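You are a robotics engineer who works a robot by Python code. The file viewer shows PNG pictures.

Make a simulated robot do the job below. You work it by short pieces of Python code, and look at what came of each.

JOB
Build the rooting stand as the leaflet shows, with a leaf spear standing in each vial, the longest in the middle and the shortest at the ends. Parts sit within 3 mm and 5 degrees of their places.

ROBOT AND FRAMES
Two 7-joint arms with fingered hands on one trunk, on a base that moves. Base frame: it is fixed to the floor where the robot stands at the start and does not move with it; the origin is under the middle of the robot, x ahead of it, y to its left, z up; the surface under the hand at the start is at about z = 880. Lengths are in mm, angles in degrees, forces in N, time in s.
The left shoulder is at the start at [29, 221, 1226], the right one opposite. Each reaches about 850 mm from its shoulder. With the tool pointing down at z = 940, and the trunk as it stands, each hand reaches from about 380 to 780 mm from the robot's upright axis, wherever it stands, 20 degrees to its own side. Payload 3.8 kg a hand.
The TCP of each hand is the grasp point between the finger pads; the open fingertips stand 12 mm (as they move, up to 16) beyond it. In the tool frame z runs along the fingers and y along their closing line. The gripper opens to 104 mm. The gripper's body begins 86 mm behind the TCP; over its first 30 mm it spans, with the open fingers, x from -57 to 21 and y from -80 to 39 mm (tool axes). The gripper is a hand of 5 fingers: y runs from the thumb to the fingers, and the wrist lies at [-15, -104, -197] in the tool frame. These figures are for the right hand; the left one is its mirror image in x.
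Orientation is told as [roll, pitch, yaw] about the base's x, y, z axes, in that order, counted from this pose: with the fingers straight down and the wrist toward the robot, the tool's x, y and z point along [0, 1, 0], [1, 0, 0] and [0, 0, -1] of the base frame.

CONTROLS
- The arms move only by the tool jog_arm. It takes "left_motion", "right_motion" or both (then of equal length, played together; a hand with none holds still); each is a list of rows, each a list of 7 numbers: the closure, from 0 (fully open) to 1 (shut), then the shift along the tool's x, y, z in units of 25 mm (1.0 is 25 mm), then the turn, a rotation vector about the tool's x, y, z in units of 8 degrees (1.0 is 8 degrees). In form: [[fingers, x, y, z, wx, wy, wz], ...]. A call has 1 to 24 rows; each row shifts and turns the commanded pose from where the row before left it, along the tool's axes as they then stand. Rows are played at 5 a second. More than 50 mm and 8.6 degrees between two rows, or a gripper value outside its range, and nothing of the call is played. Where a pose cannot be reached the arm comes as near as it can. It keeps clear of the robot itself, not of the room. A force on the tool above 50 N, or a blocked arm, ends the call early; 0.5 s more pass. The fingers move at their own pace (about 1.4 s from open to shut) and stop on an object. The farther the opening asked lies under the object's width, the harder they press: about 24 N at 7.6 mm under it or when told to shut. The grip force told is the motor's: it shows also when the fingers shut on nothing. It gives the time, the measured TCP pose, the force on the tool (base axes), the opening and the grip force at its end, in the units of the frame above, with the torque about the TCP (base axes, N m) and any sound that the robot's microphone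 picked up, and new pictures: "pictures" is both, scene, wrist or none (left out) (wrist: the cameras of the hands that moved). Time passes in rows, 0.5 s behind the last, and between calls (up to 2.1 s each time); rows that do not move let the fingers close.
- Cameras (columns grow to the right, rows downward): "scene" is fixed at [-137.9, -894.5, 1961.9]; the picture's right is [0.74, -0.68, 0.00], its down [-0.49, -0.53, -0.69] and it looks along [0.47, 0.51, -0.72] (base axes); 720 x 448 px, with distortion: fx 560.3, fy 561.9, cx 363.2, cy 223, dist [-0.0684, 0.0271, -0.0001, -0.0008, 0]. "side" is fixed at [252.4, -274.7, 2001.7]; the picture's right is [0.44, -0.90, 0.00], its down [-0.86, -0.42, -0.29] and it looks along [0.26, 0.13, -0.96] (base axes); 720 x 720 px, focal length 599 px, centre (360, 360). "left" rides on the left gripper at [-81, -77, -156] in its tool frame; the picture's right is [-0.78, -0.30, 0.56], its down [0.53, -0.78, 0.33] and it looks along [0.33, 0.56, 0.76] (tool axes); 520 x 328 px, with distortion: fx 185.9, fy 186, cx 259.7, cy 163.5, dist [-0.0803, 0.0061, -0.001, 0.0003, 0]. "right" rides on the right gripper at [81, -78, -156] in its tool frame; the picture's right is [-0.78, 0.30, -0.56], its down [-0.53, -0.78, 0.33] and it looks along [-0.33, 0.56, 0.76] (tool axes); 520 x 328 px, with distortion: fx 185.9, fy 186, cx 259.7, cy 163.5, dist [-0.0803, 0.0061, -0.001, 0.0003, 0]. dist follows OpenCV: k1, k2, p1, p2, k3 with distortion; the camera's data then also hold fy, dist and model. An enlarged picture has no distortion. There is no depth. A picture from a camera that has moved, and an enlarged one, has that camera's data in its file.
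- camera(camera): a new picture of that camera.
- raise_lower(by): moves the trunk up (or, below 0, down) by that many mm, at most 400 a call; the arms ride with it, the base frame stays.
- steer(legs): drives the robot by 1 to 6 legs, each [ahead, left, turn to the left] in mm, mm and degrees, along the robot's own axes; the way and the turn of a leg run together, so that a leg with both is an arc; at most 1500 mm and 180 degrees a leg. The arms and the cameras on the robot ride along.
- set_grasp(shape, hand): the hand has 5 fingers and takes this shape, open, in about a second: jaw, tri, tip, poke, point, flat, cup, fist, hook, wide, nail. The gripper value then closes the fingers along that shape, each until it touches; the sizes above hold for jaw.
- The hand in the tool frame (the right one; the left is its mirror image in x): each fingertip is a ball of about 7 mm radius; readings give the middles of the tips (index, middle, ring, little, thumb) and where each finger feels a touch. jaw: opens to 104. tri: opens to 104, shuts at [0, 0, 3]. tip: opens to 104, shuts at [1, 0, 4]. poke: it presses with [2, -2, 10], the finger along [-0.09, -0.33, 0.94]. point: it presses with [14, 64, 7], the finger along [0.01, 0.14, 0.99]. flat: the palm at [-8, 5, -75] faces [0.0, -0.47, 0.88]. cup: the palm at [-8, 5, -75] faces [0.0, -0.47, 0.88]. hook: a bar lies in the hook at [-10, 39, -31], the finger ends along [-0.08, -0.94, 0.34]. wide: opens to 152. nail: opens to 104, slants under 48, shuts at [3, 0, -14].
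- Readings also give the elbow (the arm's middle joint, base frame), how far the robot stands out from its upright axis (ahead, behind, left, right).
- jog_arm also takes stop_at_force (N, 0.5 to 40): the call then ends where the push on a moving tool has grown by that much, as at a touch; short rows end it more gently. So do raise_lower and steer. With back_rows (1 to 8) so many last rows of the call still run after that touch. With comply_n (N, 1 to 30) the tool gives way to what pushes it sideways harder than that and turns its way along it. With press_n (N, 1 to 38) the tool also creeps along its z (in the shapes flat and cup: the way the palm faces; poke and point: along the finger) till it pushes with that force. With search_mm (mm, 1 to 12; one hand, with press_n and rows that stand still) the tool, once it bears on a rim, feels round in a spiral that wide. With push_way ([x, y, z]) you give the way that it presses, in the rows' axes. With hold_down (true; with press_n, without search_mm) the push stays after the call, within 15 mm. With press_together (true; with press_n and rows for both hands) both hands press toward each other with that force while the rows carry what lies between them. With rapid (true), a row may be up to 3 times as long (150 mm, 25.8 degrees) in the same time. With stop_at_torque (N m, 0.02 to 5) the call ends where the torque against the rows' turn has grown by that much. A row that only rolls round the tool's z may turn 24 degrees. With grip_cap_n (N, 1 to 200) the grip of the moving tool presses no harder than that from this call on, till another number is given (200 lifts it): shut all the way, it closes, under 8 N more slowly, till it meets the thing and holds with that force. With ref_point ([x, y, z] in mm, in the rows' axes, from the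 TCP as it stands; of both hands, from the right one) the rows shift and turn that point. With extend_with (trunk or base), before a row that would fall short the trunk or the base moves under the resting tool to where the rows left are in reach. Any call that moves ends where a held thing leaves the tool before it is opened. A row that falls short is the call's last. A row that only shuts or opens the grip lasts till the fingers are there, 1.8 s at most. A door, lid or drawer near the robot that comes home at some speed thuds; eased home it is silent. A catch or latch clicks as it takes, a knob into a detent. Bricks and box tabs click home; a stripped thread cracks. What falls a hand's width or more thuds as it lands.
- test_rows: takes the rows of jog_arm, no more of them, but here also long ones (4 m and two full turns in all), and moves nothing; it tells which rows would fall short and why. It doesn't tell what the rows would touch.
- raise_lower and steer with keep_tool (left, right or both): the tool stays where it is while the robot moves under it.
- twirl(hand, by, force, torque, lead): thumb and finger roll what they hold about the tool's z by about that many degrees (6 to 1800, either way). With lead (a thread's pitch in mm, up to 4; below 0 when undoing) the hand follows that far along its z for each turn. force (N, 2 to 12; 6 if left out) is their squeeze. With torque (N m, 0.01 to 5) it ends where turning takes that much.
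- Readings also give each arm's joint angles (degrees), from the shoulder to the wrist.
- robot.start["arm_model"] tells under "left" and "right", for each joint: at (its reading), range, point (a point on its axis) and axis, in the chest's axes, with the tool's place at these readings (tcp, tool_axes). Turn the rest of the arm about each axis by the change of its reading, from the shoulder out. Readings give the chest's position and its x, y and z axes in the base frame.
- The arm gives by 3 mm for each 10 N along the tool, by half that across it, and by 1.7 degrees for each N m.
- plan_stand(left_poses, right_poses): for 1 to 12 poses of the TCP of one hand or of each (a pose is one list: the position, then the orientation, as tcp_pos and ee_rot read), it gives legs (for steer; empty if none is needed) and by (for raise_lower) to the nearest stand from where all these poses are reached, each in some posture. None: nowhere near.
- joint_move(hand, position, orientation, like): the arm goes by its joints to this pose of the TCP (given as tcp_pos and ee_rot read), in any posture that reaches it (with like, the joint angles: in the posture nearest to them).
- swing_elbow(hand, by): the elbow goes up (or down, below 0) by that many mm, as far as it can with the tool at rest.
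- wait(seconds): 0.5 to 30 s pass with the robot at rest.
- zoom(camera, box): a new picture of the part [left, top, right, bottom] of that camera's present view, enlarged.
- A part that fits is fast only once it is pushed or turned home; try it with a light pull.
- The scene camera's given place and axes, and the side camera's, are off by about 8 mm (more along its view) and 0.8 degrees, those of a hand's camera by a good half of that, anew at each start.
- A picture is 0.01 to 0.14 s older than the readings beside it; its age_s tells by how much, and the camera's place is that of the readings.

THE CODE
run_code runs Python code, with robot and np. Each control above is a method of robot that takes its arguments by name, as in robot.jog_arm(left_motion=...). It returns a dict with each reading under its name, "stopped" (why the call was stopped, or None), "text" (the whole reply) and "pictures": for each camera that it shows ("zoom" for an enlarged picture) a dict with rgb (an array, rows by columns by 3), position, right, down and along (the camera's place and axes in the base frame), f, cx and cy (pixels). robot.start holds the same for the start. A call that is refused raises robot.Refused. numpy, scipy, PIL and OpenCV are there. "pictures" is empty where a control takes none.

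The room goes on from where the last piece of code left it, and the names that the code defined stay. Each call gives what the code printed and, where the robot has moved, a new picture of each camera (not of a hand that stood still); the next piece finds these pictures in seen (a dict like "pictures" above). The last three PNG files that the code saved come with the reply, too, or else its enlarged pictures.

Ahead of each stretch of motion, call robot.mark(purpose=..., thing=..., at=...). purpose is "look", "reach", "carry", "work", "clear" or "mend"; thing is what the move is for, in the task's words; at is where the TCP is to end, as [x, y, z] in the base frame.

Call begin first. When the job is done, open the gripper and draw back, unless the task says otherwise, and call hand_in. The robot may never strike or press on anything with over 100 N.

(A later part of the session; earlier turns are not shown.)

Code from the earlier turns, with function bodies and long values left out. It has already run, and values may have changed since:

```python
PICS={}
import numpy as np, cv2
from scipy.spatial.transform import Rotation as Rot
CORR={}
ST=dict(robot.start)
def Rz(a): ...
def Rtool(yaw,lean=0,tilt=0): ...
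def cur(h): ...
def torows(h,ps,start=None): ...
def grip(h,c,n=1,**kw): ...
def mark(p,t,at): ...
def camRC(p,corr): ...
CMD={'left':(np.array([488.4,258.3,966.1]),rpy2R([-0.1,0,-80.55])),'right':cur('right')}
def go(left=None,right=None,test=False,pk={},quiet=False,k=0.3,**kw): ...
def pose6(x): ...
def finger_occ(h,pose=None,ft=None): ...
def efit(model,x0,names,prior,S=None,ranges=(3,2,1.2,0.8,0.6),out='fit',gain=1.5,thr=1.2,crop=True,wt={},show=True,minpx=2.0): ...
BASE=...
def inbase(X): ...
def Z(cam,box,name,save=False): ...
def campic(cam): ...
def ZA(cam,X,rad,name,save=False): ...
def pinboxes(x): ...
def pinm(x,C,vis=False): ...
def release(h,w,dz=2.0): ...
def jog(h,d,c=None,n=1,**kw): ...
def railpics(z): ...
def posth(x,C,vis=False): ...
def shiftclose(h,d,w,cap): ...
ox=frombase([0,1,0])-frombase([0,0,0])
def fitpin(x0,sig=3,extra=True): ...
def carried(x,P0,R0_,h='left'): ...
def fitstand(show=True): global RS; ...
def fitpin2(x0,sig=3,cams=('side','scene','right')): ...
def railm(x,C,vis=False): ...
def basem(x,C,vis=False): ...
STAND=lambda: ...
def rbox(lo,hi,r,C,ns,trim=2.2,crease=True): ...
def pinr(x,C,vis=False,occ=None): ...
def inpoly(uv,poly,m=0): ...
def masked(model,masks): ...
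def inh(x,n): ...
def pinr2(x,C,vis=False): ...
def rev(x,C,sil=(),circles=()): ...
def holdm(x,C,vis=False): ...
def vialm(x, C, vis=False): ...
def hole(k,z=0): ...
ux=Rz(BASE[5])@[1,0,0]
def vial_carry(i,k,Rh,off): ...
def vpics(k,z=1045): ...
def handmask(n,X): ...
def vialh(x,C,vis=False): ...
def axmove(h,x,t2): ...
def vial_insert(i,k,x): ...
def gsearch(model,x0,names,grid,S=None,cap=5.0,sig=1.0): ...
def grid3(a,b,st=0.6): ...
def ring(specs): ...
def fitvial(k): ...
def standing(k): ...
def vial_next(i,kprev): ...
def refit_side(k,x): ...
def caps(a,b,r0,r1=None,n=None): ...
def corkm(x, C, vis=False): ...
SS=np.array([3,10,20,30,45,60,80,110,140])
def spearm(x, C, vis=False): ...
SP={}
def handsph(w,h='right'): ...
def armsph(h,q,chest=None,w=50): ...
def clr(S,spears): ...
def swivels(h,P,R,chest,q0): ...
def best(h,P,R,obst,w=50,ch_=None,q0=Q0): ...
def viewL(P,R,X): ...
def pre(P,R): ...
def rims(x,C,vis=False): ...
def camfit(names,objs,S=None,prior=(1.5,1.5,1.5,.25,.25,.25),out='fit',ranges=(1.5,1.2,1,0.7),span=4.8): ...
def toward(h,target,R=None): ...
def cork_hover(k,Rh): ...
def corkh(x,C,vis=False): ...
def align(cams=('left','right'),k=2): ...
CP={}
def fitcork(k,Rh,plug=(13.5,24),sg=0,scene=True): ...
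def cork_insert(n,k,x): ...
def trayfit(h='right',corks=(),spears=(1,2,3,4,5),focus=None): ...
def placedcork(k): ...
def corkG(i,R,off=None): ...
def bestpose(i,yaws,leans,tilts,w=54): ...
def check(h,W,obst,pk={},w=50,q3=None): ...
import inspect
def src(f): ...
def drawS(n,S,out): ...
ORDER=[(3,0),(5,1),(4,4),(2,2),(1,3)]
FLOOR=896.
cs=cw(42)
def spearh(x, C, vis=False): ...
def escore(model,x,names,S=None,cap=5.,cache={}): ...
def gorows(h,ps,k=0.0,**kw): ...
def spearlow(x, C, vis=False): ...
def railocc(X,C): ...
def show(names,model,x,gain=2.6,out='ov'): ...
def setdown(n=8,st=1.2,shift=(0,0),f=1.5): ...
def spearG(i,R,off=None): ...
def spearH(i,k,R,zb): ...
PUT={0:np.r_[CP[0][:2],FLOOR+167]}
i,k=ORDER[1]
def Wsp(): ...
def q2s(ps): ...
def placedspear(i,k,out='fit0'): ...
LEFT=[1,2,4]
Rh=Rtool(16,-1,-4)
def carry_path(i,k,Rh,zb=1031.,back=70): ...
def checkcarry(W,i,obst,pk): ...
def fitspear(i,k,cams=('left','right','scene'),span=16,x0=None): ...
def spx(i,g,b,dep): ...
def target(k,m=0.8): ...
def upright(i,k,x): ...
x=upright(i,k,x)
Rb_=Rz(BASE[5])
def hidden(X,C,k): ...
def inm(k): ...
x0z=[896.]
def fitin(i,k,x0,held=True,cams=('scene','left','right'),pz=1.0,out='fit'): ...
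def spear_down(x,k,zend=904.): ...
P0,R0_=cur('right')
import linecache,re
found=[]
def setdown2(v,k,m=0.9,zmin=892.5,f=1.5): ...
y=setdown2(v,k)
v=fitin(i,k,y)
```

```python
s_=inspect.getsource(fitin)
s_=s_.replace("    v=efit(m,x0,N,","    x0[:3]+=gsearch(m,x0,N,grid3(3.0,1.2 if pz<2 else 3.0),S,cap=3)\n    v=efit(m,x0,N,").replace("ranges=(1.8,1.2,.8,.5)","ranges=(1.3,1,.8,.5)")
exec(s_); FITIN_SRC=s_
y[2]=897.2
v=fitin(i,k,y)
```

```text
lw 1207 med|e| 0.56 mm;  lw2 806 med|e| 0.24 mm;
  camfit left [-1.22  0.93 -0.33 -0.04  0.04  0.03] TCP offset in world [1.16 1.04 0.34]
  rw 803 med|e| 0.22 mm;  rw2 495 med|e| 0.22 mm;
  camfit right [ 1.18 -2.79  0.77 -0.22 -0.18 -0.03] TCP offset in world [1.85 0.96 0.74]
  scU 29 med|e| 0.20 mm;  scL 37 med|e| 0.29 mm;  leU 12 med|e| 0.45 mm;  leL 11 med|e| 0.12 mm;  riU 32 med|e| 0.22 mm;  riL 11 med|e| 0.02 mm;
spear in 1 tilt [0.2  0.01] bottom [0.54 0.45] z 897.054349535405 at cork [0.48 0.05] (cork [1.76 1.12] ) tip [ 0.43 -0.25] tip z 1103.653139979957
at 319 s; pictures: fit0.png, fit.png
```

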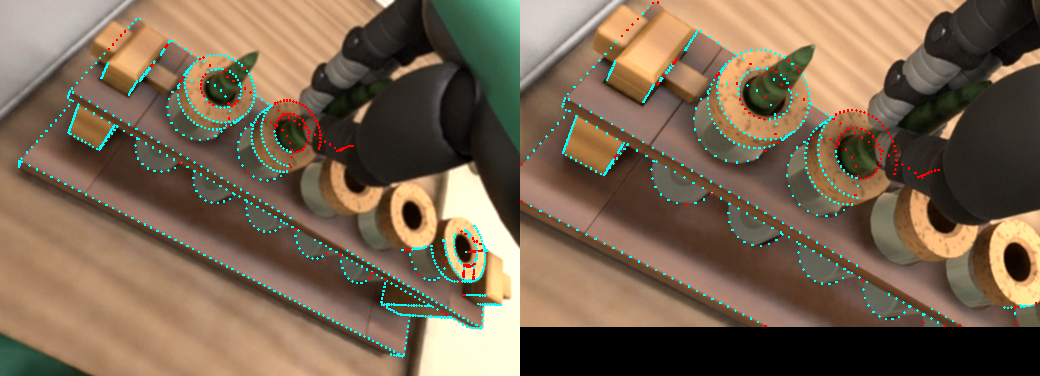

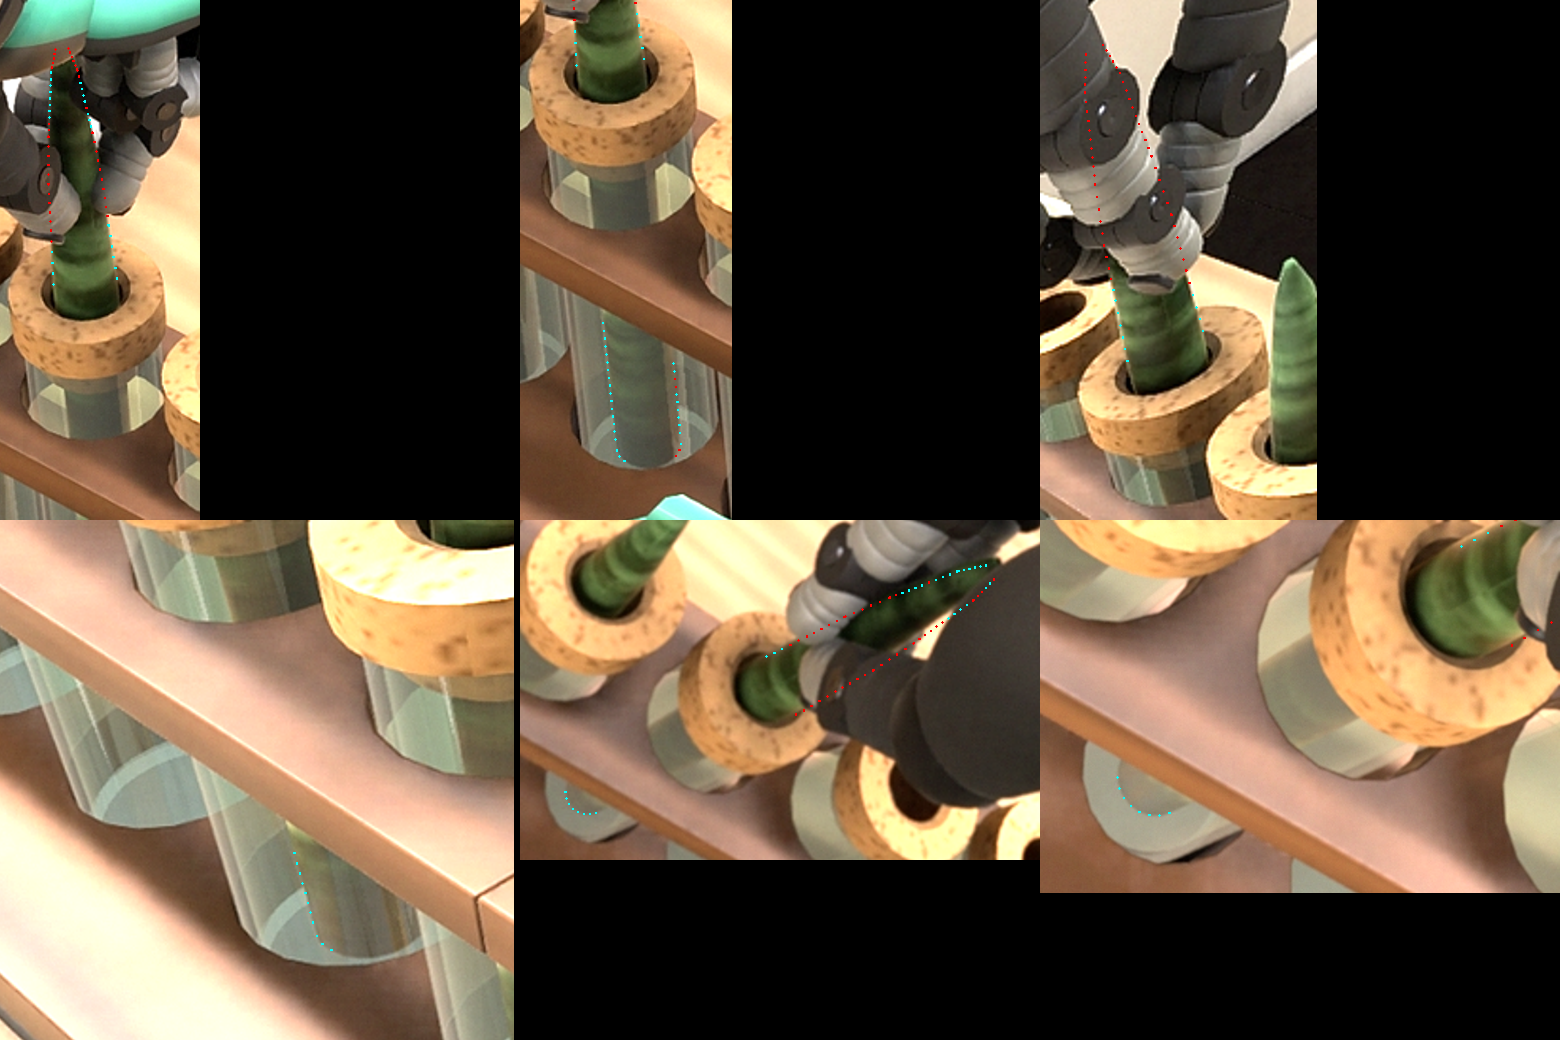

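```python
PUT[1]=np.r_[v[:2],1104.]; VS={1:v}
i,k=ORDER[2]
for yaw in (0,10,20):
    for tilt in (-4,0,3):
        R_=Rtool(yaw,0,tilt); print(yaw,tilt,[(int(q_[2]),int(q_[3]),int(q_[5]),int(mg)) for q_,mg,el in swivels('right',spearH(i,k,R_,FLOOR),R_,None,[100,30,-90,130,60,-88,90.])[:3]])
Rg=Rtool(34,0,0); G=spearG(i,Rg,np.array([2.7,1.8,2.8])); P,R=CMD['right']
W=[(P+[0,0,70],R,cs),([500,-200,1150],Rtool(24,0,-3),cs),([588,-440,1125],Rg,cs),(G+[-35,-2,78],Rg,cs),(G+[0,0,58],Rg,cs),(G+[0,0,22],Rg,cs)]
pk=dict(v=35,w=6,blend=22)
ps=check('right',W,[SP[j][:3] for j in (1,2)],pk,44); check('right',W,[SP[4][:3]]+list(PUT.values()),pk,44); print(q2s(ps))
```

```text
0 -4 [(-100, 135, -97, 8), (-80, 135, -112, 2)]
0 0 [(-100, 133, -94, 10), (-80, 133, -110, 4)]
0 3 [(-100, 131, -92, 12), (-80, 131, -108, 6)]
10 -4 [(-100, 138, -90, 5), (-80, 138, -104, 5)]
10 0 [(-100, 135, -88, 8), (-80, 135, -102, 8)]
10 3 [(-100, 133, -86, 10), (-80, 133, -101, 10)]
20 -4 [(-100, 139, -82, 4), (-80, 139, -95, 4), (-60, 139, -107, 4)]
20 0 [(-100, 137, -81, 6), (-80, 137, -94, 6), (-60, 137, -107, 6)]
20 3 [(-100, 135, -80, 8), (-80, 135, -93, 8), (-60, 135, -107, 7)]
check: 20 rows, joint margin 16, error 0.0, max q2 80, clearance [237, 256, 272, 246, 217, 189, 163, 137, 115, 93, 68, 51, 43, 42, 41, 56, 69, 73, 72, 72]
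check: 20 rows, joint margin 16, error 0.0, max q2 80, clearance [13, 17, 24, 43, 74, 107, 142, 174, 205, 218, 189, 162, 136, 106, 76, 50, 32, 25, 18, 17]
[[9], [13], [28, 19], [41, 36], [56, 52], [68, 66], [78, 76], [81, 80], [77, 75], [75, 73]]
at 319 s; pictures: none, as the robot has not moved
```

```python
mark('clear','medium spear',P+[0,0,70]); grip('right',cs); P,R=CMD['right']
W[0]=(P+[0,0,72],R,cs)
mark('reach','short spear',G); r=go(right=W,pk=pk,k=0.2)
VS[1]=fitin(5,1,VS[1],held=False,cams=('scene','side','left'),pz=2,out='fit0')
d=trayfit(corks=(),spears=LEFT,focus=SP[i][:3]-[0,0,30])
```

```text
right P [418.6, -82.0, 1058.1] rot [1.8, -6.0, 15.8] F [0.22, -0.01, 0.49] T [-0.02, 0.02, -0.02] w 41.9 g 0.2 q [112, 10, -98, 119, 61, -88, 109]
right P [682.8, -495.2, 1054.1] rot [-0.3, -0.1, 33.7] F [1.0, 0.5, 0.4] T [-0.04, 0.04, -0.01] w 41.9 g 0.0 q [100, 76, -92, 96, 92, -56, -1]
  meas-cmd [ 0.36 -0.98  2.58]
  lw 1255 med|e| 0.32 mm;  lw2 904 med|e| 0.23 mm;
  camfit left [-0.91  0.77 -0.37 -0.04  0.    0.04] TCP offset in world [0.93 0.95 0.33]
  scU 72 med|e| 0.12 mm;  scL 40 med|e| 0.15 mm;  siU 72 med|e| 0.17 mm;  leU 71 med|e| 0.15 mm;  leL 13 med|e| 0.11 mm;
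spear in 1 tilt [-0.15  0.  ] bottom [0.37 0.01] z 897.8472708110992 at cork [0.44 0.31] (cork [1.76 1.12] ) tip [0.49 0.54] tip z 1104.4465363125757
  ra 99 med|e| 0.05 mm;  rb 140 med|e| 0.18 mm;  rc 222 med|e| 0.40 mm;
  camfit right [ 0.92 -5.08 -2.79 -0.45  0.28  0.65] TCP offset in world [0.27 2.31 4.32]
at 325 s; pictures: scene, right, side, fit0.png, fit.png
```

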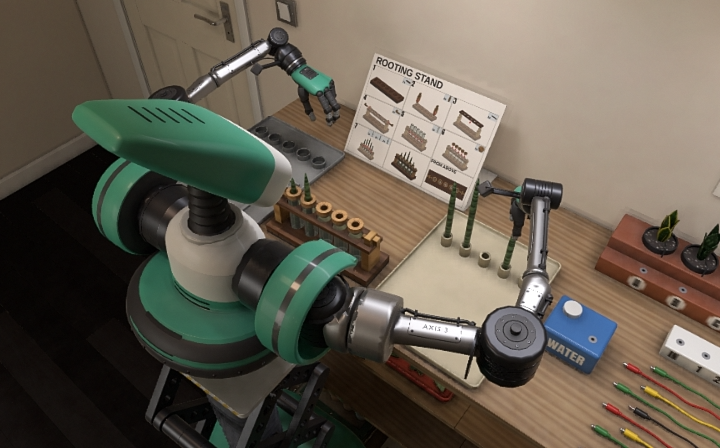

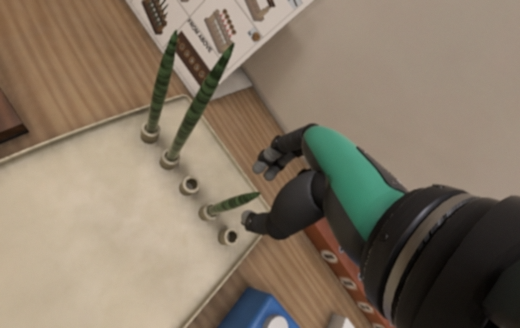

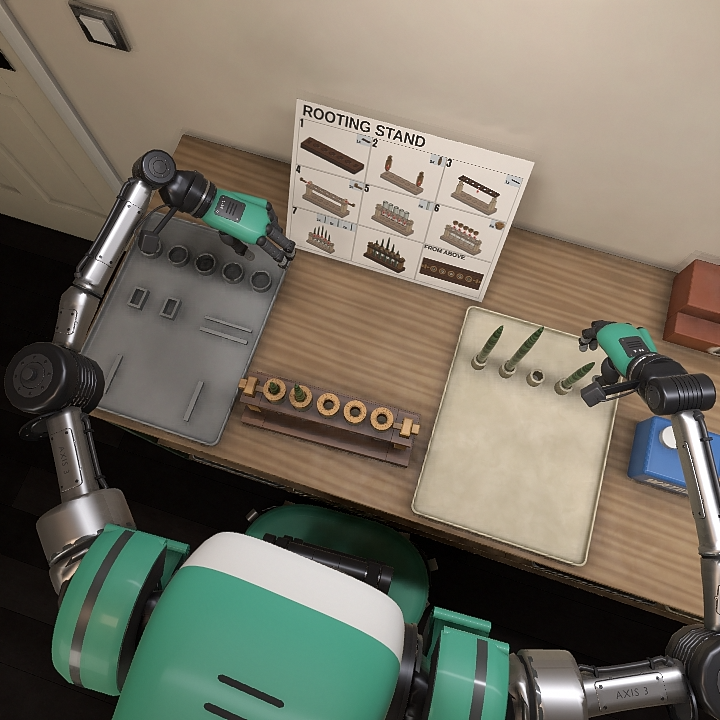

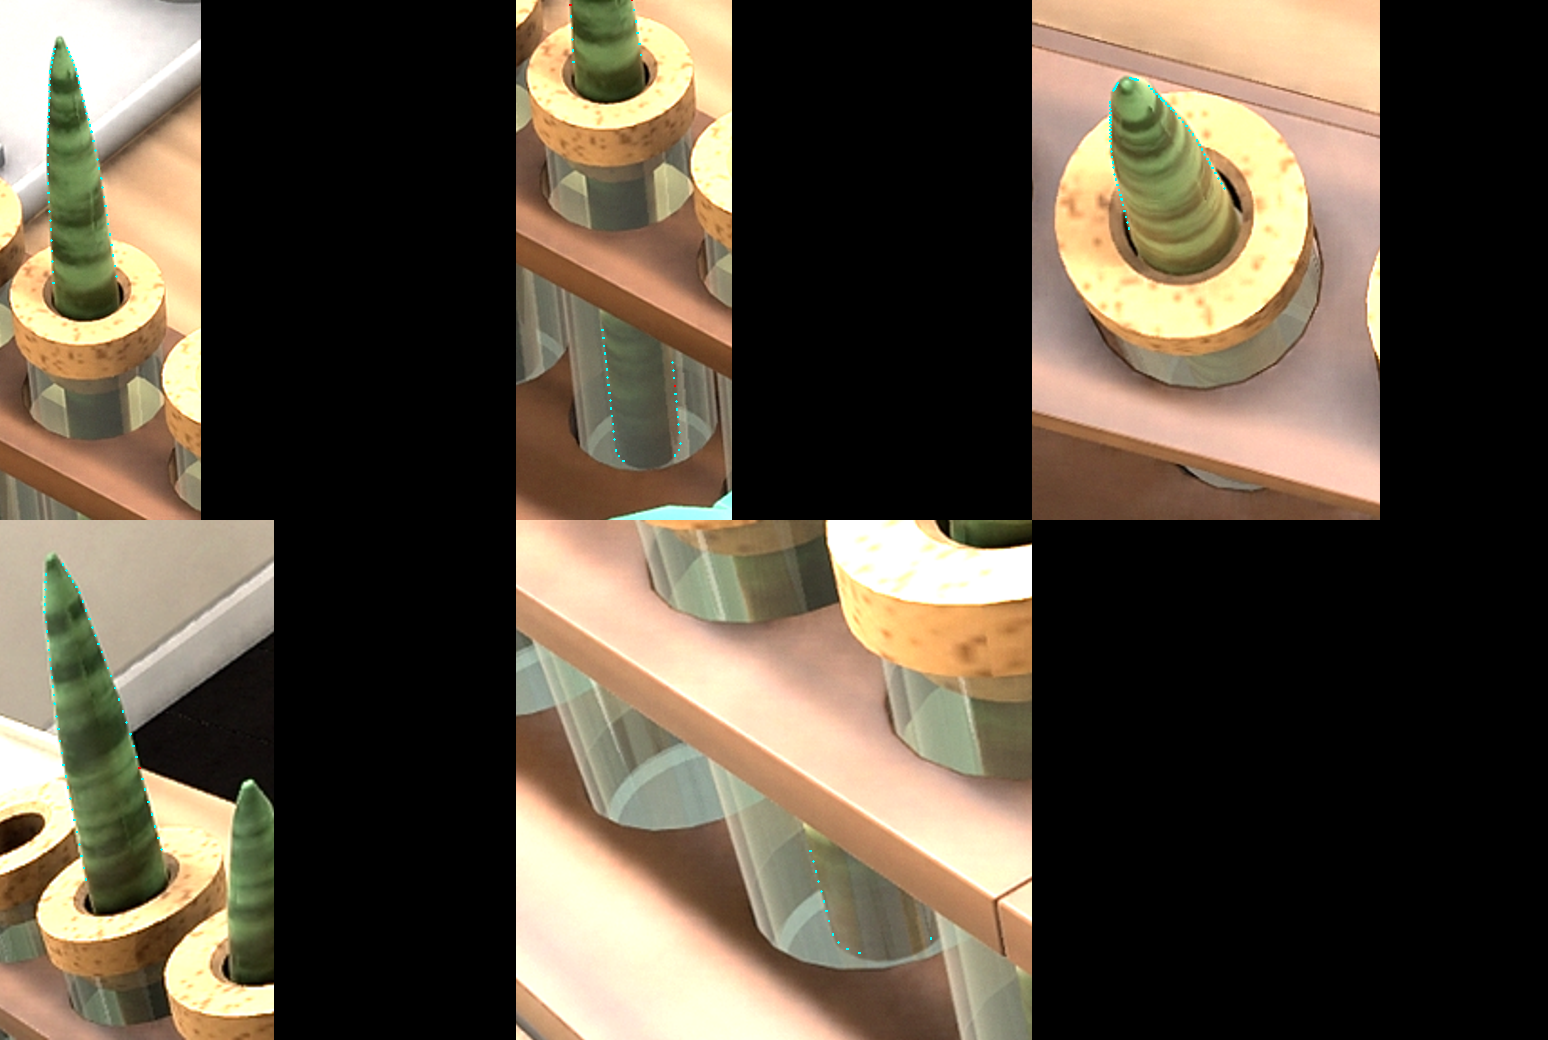

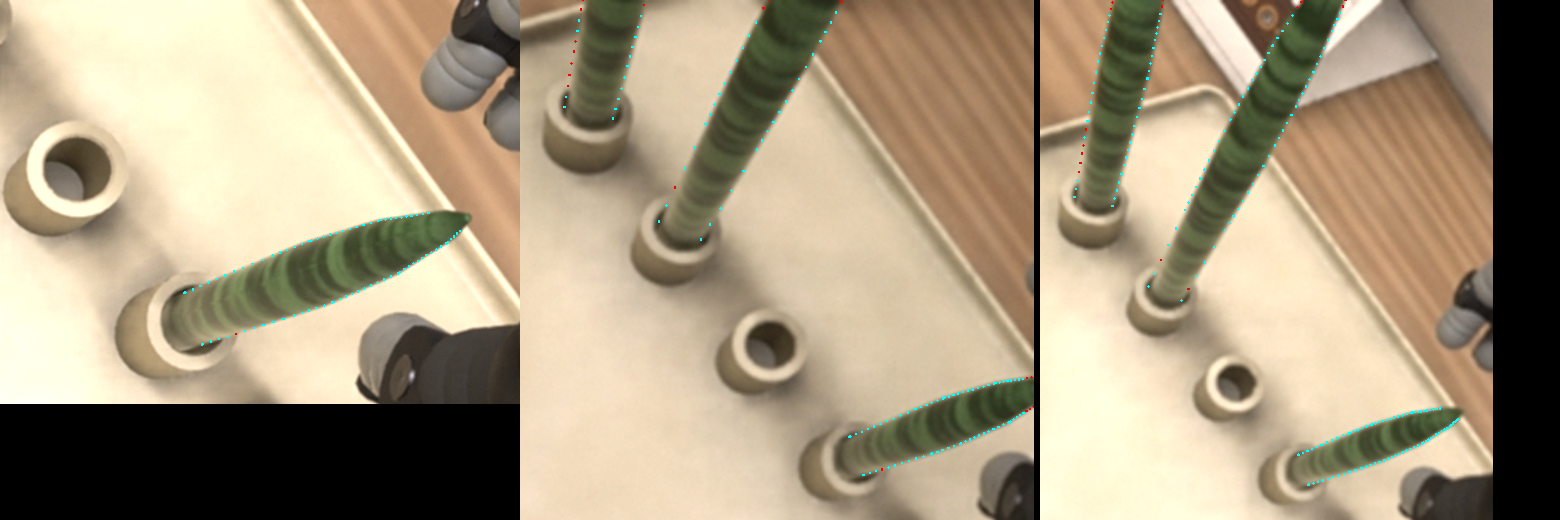

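```python
G=toward('right',spearG(i,Rg,0.6*d+0.4*np.array([2.7,1.8,2.8]))); print(G)
mark('reach','short spear',G)
r=go(right=[(G,Rg,cs)],pk=dict(v=9,w=3),k=0.0)
grip('right',1.0,n=4,grip_cap_n=8); print(ST['right_fingertips'])
ZA('right',cur('right')[0],45,'g6',True)
LEFT=[1,2]; Rh=Rtool(10,0,0); P,R=CMD['right']; H=spearH(i,k,Rh,1031.)
W=[(P+[0,0,46],R,1),(np.array([625,-480,1120.]),R,1),(np.array([560,-350,1172.]),Rtool(20),1),(H+ux*50-ox*22+[0,0,14],Rh,1),(H+[0,0,9],Rh,1),(H,Rh,1)]
pk=dict(v=28,w=4,blend=20)
ps=checkcarry(W,i,[SP[j][:3] for j in LEFT]+list(PUT.values()),pk)
```

```text
[ 683.61 -493.75 1026.54]
right P [684.5, -493.9, 1027.1] rot [-0.3, -0.1, 33.7] F [0.3, 0.4, 0.1] T [0.0, -0.02, 0.02] w 41.9 g 0.1 q [97, 75, -93, 96, 91, -53, -1]
  meas-cmd [ 0.89 -0.15  0.56]
right P [684.6, -493.8, 1027.1] rot [-0.3, -0.1, 33.7] F [-0.13, -0.04, -0.06] T [0.0, 0.0, 0.02] w 2.4 g 6.1 q [97, 75, -93, 96, 91, -53, -1]
  touch [[3.2, -1.6, 3.2], [-4.8, 2.3, 3.2], None, None, [0.7, -2.9, 3.2]]
[[8.5, 1.0, 2.4], [-9.8, 6.2, 2.3], [-24.0, -7.2, -63.4], [-36.1, -7.0, -70.1], [-0.2, -9.2, 2.2]]
check: 19 rows, joint margin 16, error 0.0, max q2 79, clearance [71, 73, 68, 61, 58, 49, 45, 49, 57, 72, 90, 106, 125, 147, 167, 162, 149, 141, 137]
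 spear clearance [91, 91, 87, 82, 81, 70, 61, 60, 68, 77, 84, 97, 115, 136, 159, 139, 127, 121, 120]
 bottom in stand frame [[112, -359, 77], [106, -334, 86], [99, -308, 96], [92, -283, 105], [85, -258, 115], [79, -232, 121], [72, -205, 125], [65, -178, 128], [59, -151, 131], [51, -124, 133], [32, -105, 133], [13, -97, 131], [0, -92, 127], [-1, -91, 121]]
 q2 [[75, 73], [76, 74], [80, 79], [78, 76], [72, 70], [63, 60], [53, 49], [42, 36], [37, 31], [36]]
at 330 s; pictures: scene, right, side, g6.png
```

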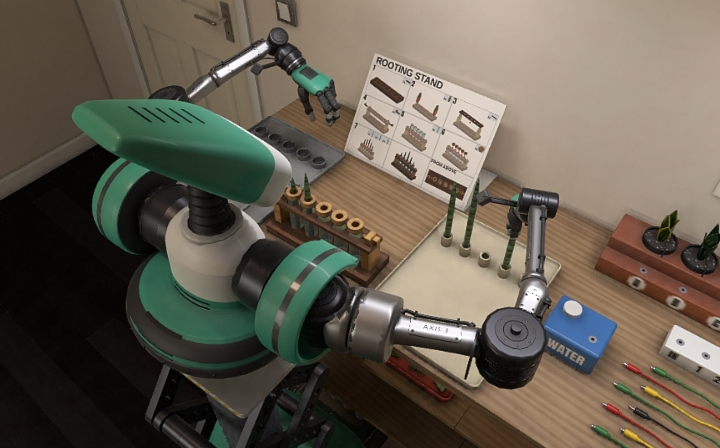

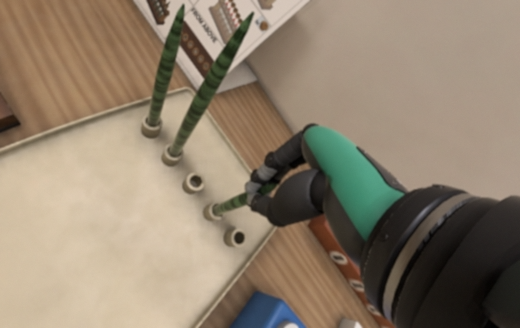

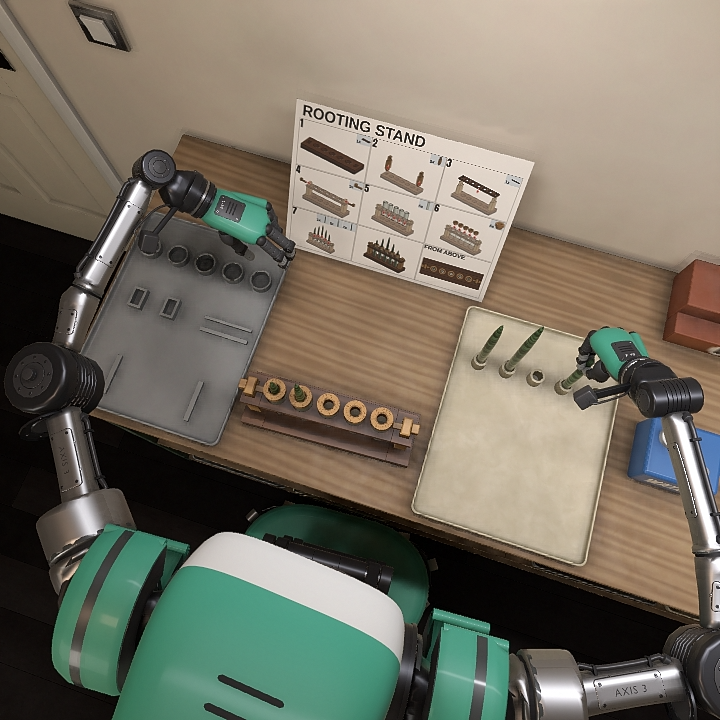

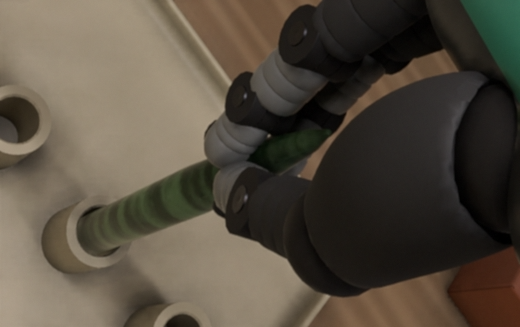

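```python
W[0]=(P+[0,0,58],R,1); W[1]=(np.array([625,-480,1125.]),R,1)
mark('carry','short spear',spearH(i,k,Rh,FLOOR))
r=go(right=W,pk=pk,k=0.2); print(ST['right_fingertips'])
x=fitspear(i,k)
```

```text
right P [449.6, -218.4, 1174.2] rot [0.0, -0.1, 10.0] F [-0.6, 0.9, 0.2] T [-0.01, 0.05, -0.03] w 0.0 g 8.0 q [122, 37, -85, 128, 84, -95, 92]
  touch [[2.7, -3.4, 2.9], [-5.9, 1.7, 3.9], None, None, [0.5, -4.3, 2.8]]
  meas-cmd [0.82 0.7  1.8 ]
[[8.2, -2.4, 3.0], [-9.0, 5.1, 3.6], [-25.5, -3.8, -64.3], [-36.6, -4.4, -71.4], [0.8, -8.6, 2.3]]
  lw 1248 med|e| 0.31 mm;  lw2 892 med|e| 0.23 mm;
  camfit left [ 0.12  0.34 -0.77  0.    0.1   0.01] TCP offset in world [-0.57  0.77  0.01]
  rw 1048 med|e| 0.20 mm;  rw2 695 med|e| 0.11 mm;
  camfit right [ 1.54 -1.6   0.29 -0.17 -0.13 -0.11] TCP offset in world [ 1.28 -0.21  0.84]
  leA 76 med|e| 0.32 mm;  leB 53 med|e| 0.29 mm;  riA 72 med|e| 0.08 mm;  riB 72 med|e| 0.07 mm;  scA 90 med|e| 0.14 mm;  scB 78 med|e| 0.16 mm;
spear [ 443.93 -216.19 1035.35    1.14    3.  ] bottom - bore [-6.52  5.03 13.28] grip in tool [-0.39  0.27  0.91]
at 334 s; pictures: scene, right, side, fit0.png, fit.png
```

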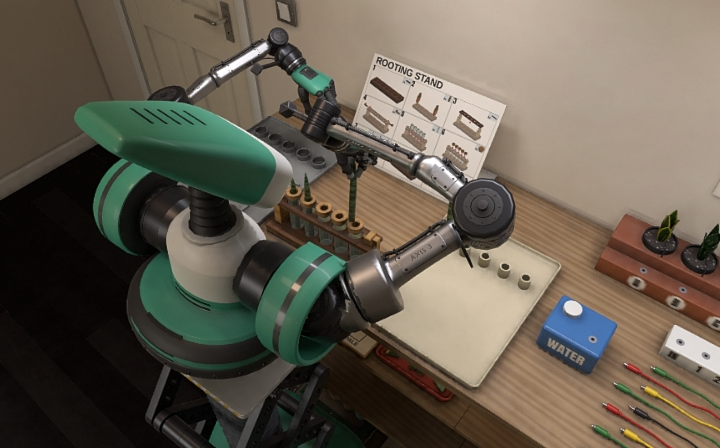

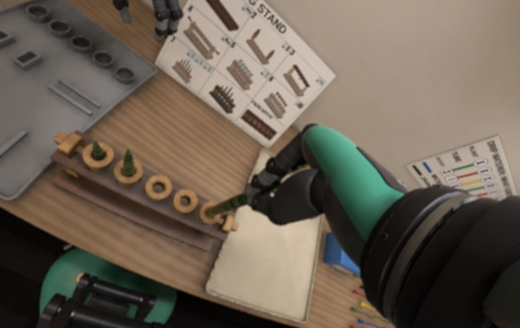

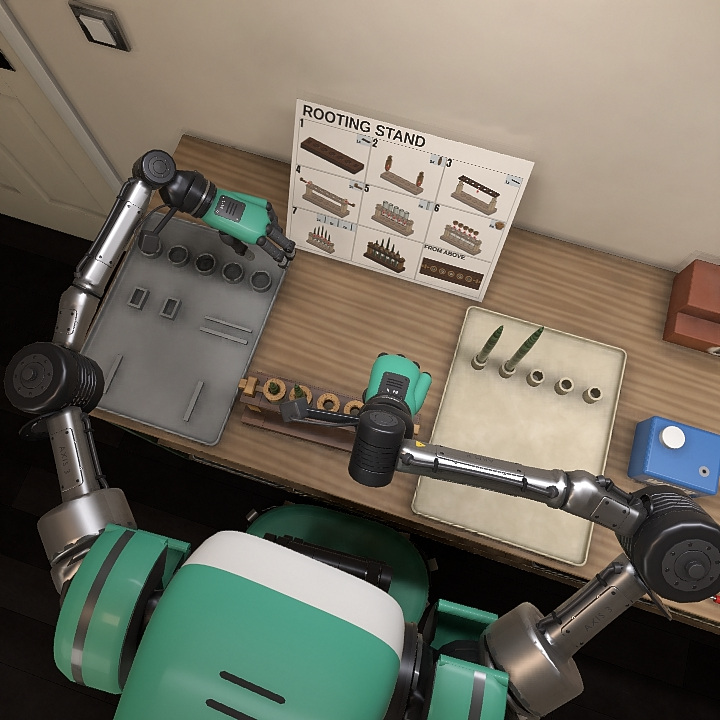

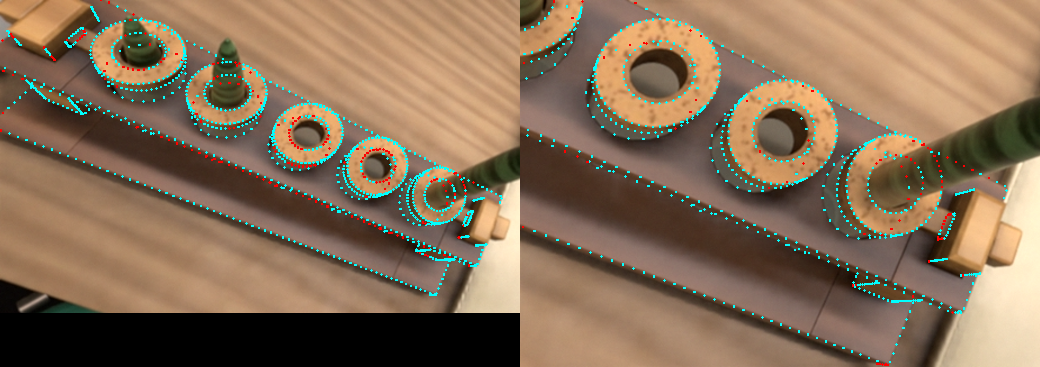

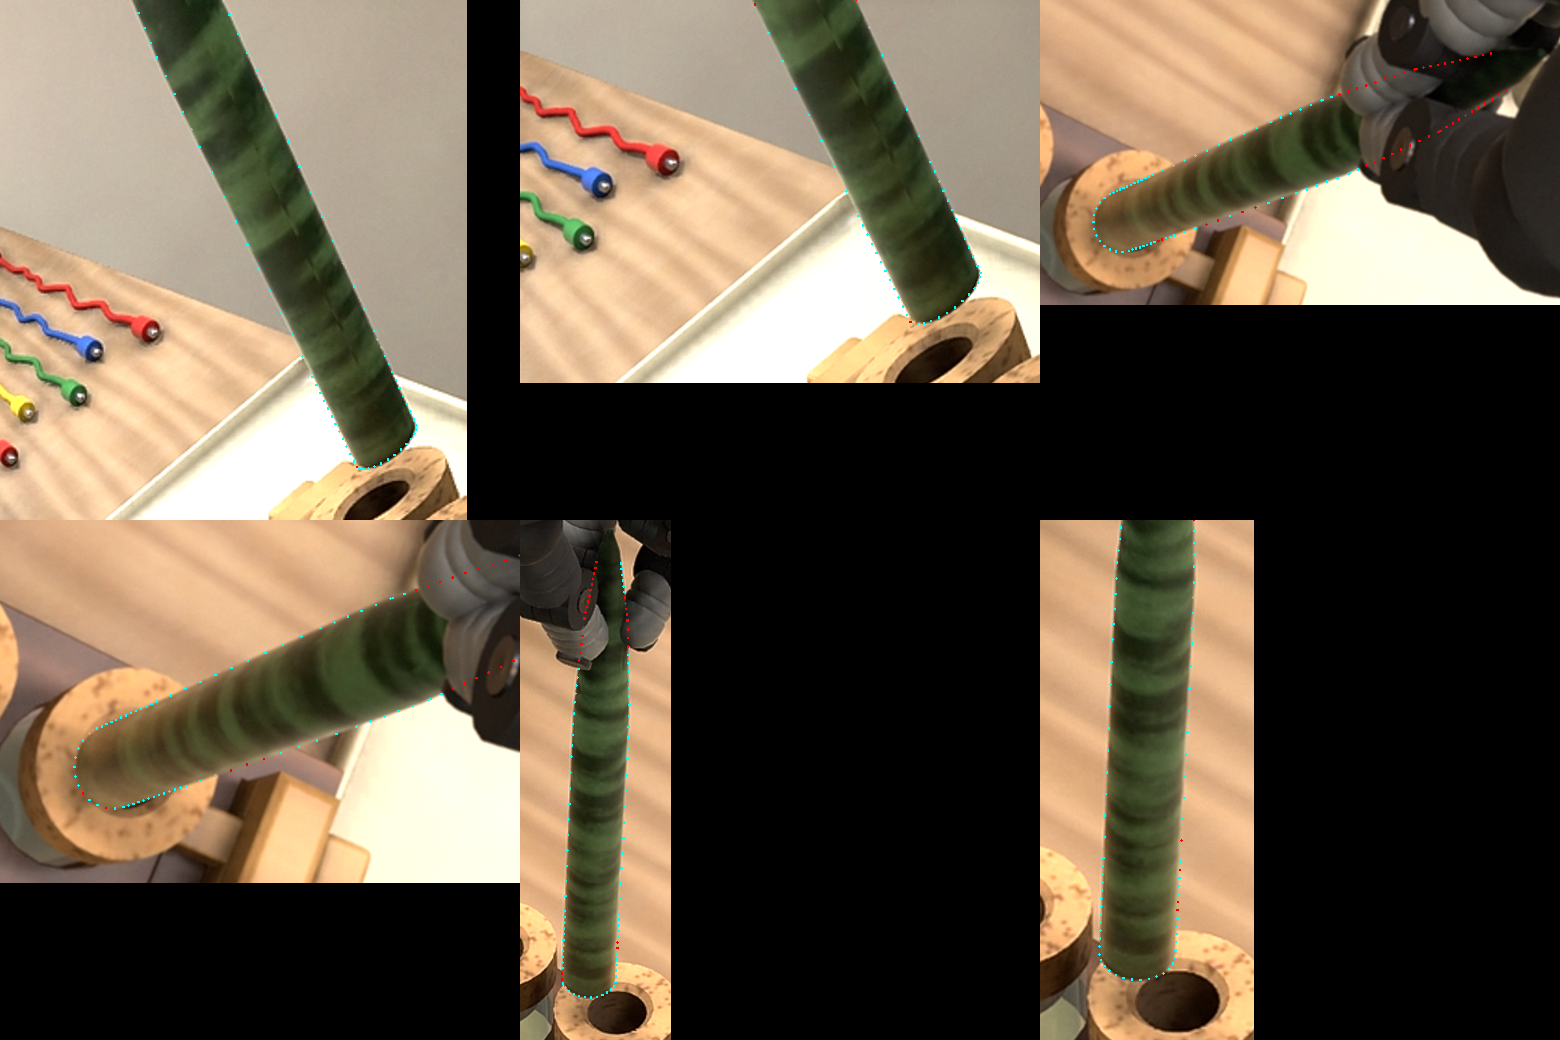

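```python
mark('carry','short spear',spearH(i,k,Rh,FLOOR))
x=upright(i,k,x)
ps=[(*axmove('right',x,[*target(k),z_]),1.0) for z_ in np.linspace(1020,893,6)]
print(robot.test_rows(right_motion=torows('right',ps,CMD['right']))['text'][:300]); print(ps[-1][0], inbase(CP[k][:3])-inbase(hole(k)))
```

```text
right P [448.3, -220.9, 1165.5] rot [-2.0, -2.8, 10.0] F [-0.6, -0.1, -1.4] T [0.01, 0.03, -0.03] w 0.0 g 7.7 q [122, 36, -87, 130, 81, -96, 93]
  touch [[2.9, -3.0, 3.2], [-5.9, 2.1, 4.0], None, None, [-0.9, -3.2, 3.1]]
  meas-cmd [0.18 0.05 1.41]
expected [ 449.92 -222.32 1026.54   -0.36   -0.  ]
  lw 1252 med|e| 0.31 mm;  lw2 900 med|e| 0.23 mm;
  camfit left [ 0.05  0.3  -0.84 -0.01  0.12  0.02] TCP offset in world [-0.59  0.81  0.06]
  rw 1105 med|e| 0.19 mm;  rw2 706 med|e| 0.10 mm;
  camfit right [ 2.39 -3.08  0.47 -0.16 -0.17 -0.03] TCP offset in world [2.65 0.33 1.71]
  leA 85 med|e| 0.23 mm;  leB 55 med|e| 0.24 mm;  riA 70 med|e| 0.09 mm;  riB 75 med|e| 0.08 mm;  scA 84 med|e| 0.19 mm;  scB 77 med|e| 0.17 mm;
spear [ 449.4  -223.16 1026.61   -0.86    0.54] bottom - bore [-1.06 -1.94  4.53] grip in tool [-0.41 -0.4   1.62]
every row is in reach
right fingertips at the last pose, as now bent (base frame): [[445.0, -213.0, 1028.0], [455.0, -229.0, 1027.0], [444.0, -246.0, 1096.0], [445.0, -258.0, 1102.0], [440.0, -223.0, 1027.0]]
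[ 447.75 -220.75 1030.48] [  0.27  -0.12 113.51]
at 336 s; pictures: scene, right, side, fit0.png, fit.png
```

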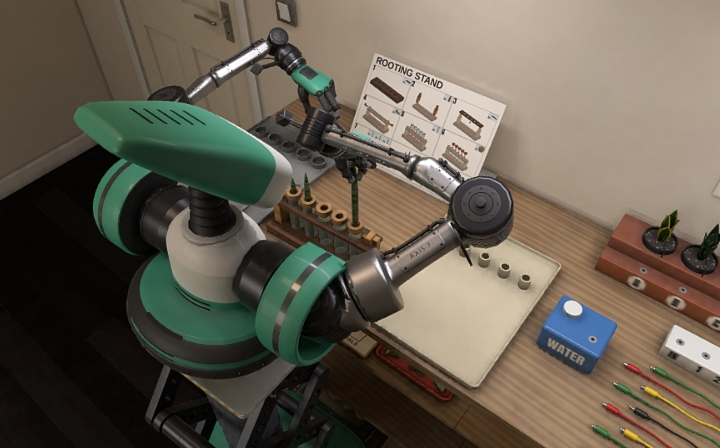

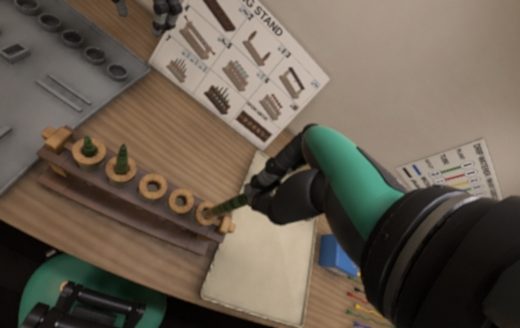

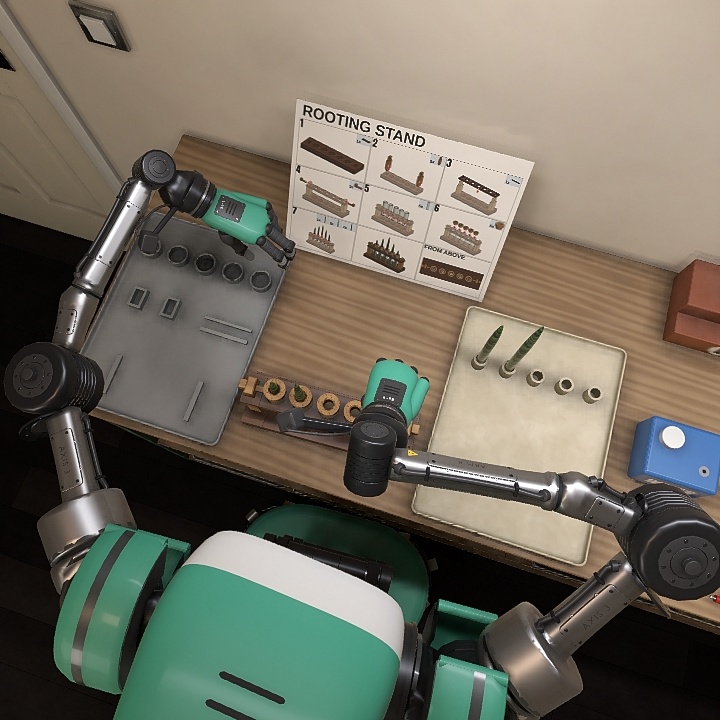

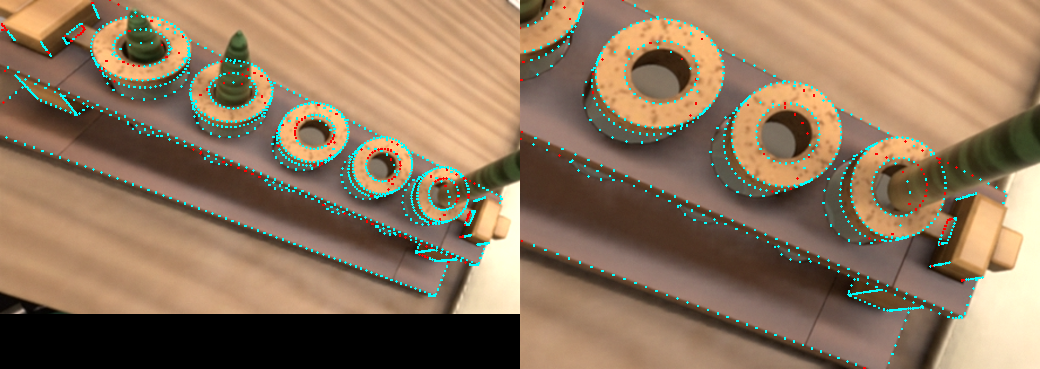

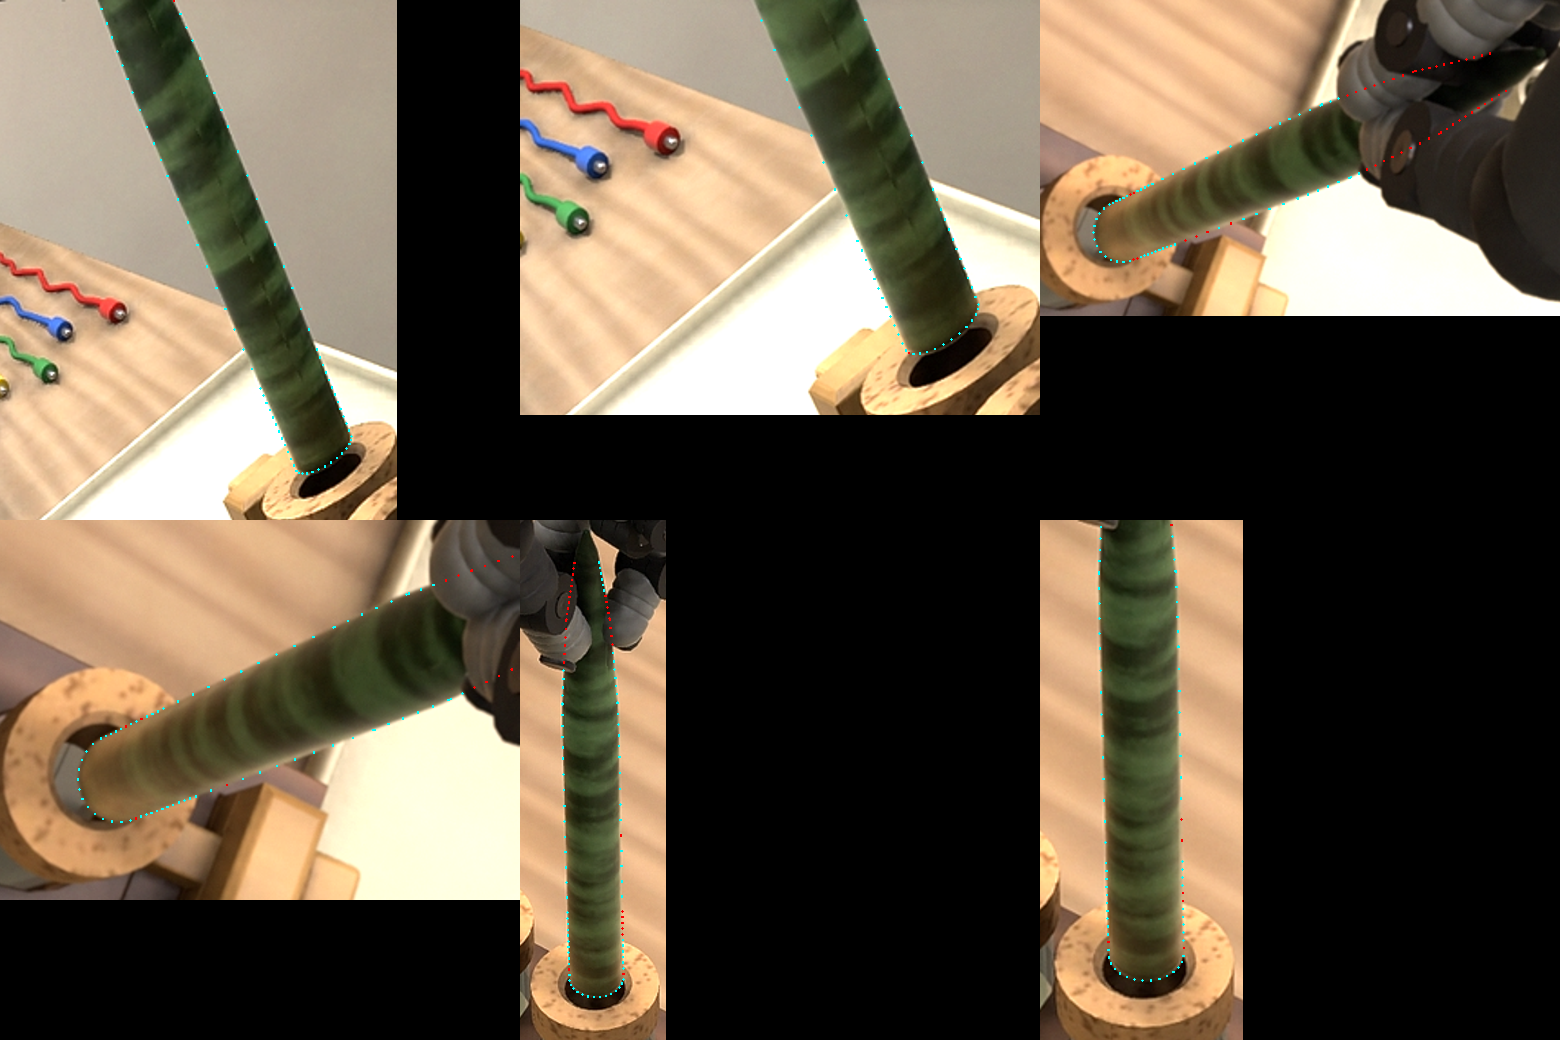

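```python
P0,R0_=cur('right'); mark('carry','short spear',spearH(i,k,Rh,FLOOR))
r=spear_down(x,k,905.); print(ST['right_fingertips'])
y=x.copy(); y[:5]=carried(np.r_[x[:5],0],P0,R0_,'right')[:5]; print(y[:5])
v=fitin(i,k,y)
```

```text
right P [448.1, -220.4, 1043.8] rot [-1.0, -3.7, 10.0] F [0.0, -0.4, -0.7] T [0.0, 0.0, -0.03] w 0.0 g 8.0 q [112, 36, -101, 138, 60, -90, 105]
  touch [[3.1, -2.7, 2.8], [-5.8, 2.0, 3.2], None, None, [-1.5, -2.8, 3.6]]
  meas-cmd [0.35 0.35 1.32] stopped None
[[9.5, -1.6, 1.8], [-9.0, 5.1, 3.6], [-25.5, -3.8, -64.3], [-36.6, -4.4, -71.4], [0.8, -8.6, 2.3]]
[ 450.92 -219.89  904.92    0.28   -0.17]
  lw 1245 med|e| 0.30 mm;  lw2 879 med|e| 0.23 mm;
  camfit left [ 0.13  0.38 -0.83 -0.    0.11  0.  ] TCP offset in world [-0.61  0.84 -0.  ]
  rw 898 med|e| 0.19 mm;  rw2 512 med|e| 0.10 mm;
  camfit right [ 3.73 -2.84 -0.71 -0.14 -0.22 -0.08] TCP offset in world [ 2.2  -0.4   3.22]
  scU 7 med|e| 0.11 mm;  scL 22 med|e| 0.09 mm;  leU 7 med|e| 0.19 mm;  leL 11 med|e| 0.00 mm;  riU 11 med|e| 0.31 mm;
spear in 4 tilt [0.25 0.12] bottom [4.23 3.05] z 903.5451229461756 at cork [4.37 2.53] (cork [ 0.27 -0.12] ) tip [4.43 2.28] tip z 1070.5432092314684
at 341 s; pictures: scene, right, side, fit0.png, fit.png
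```

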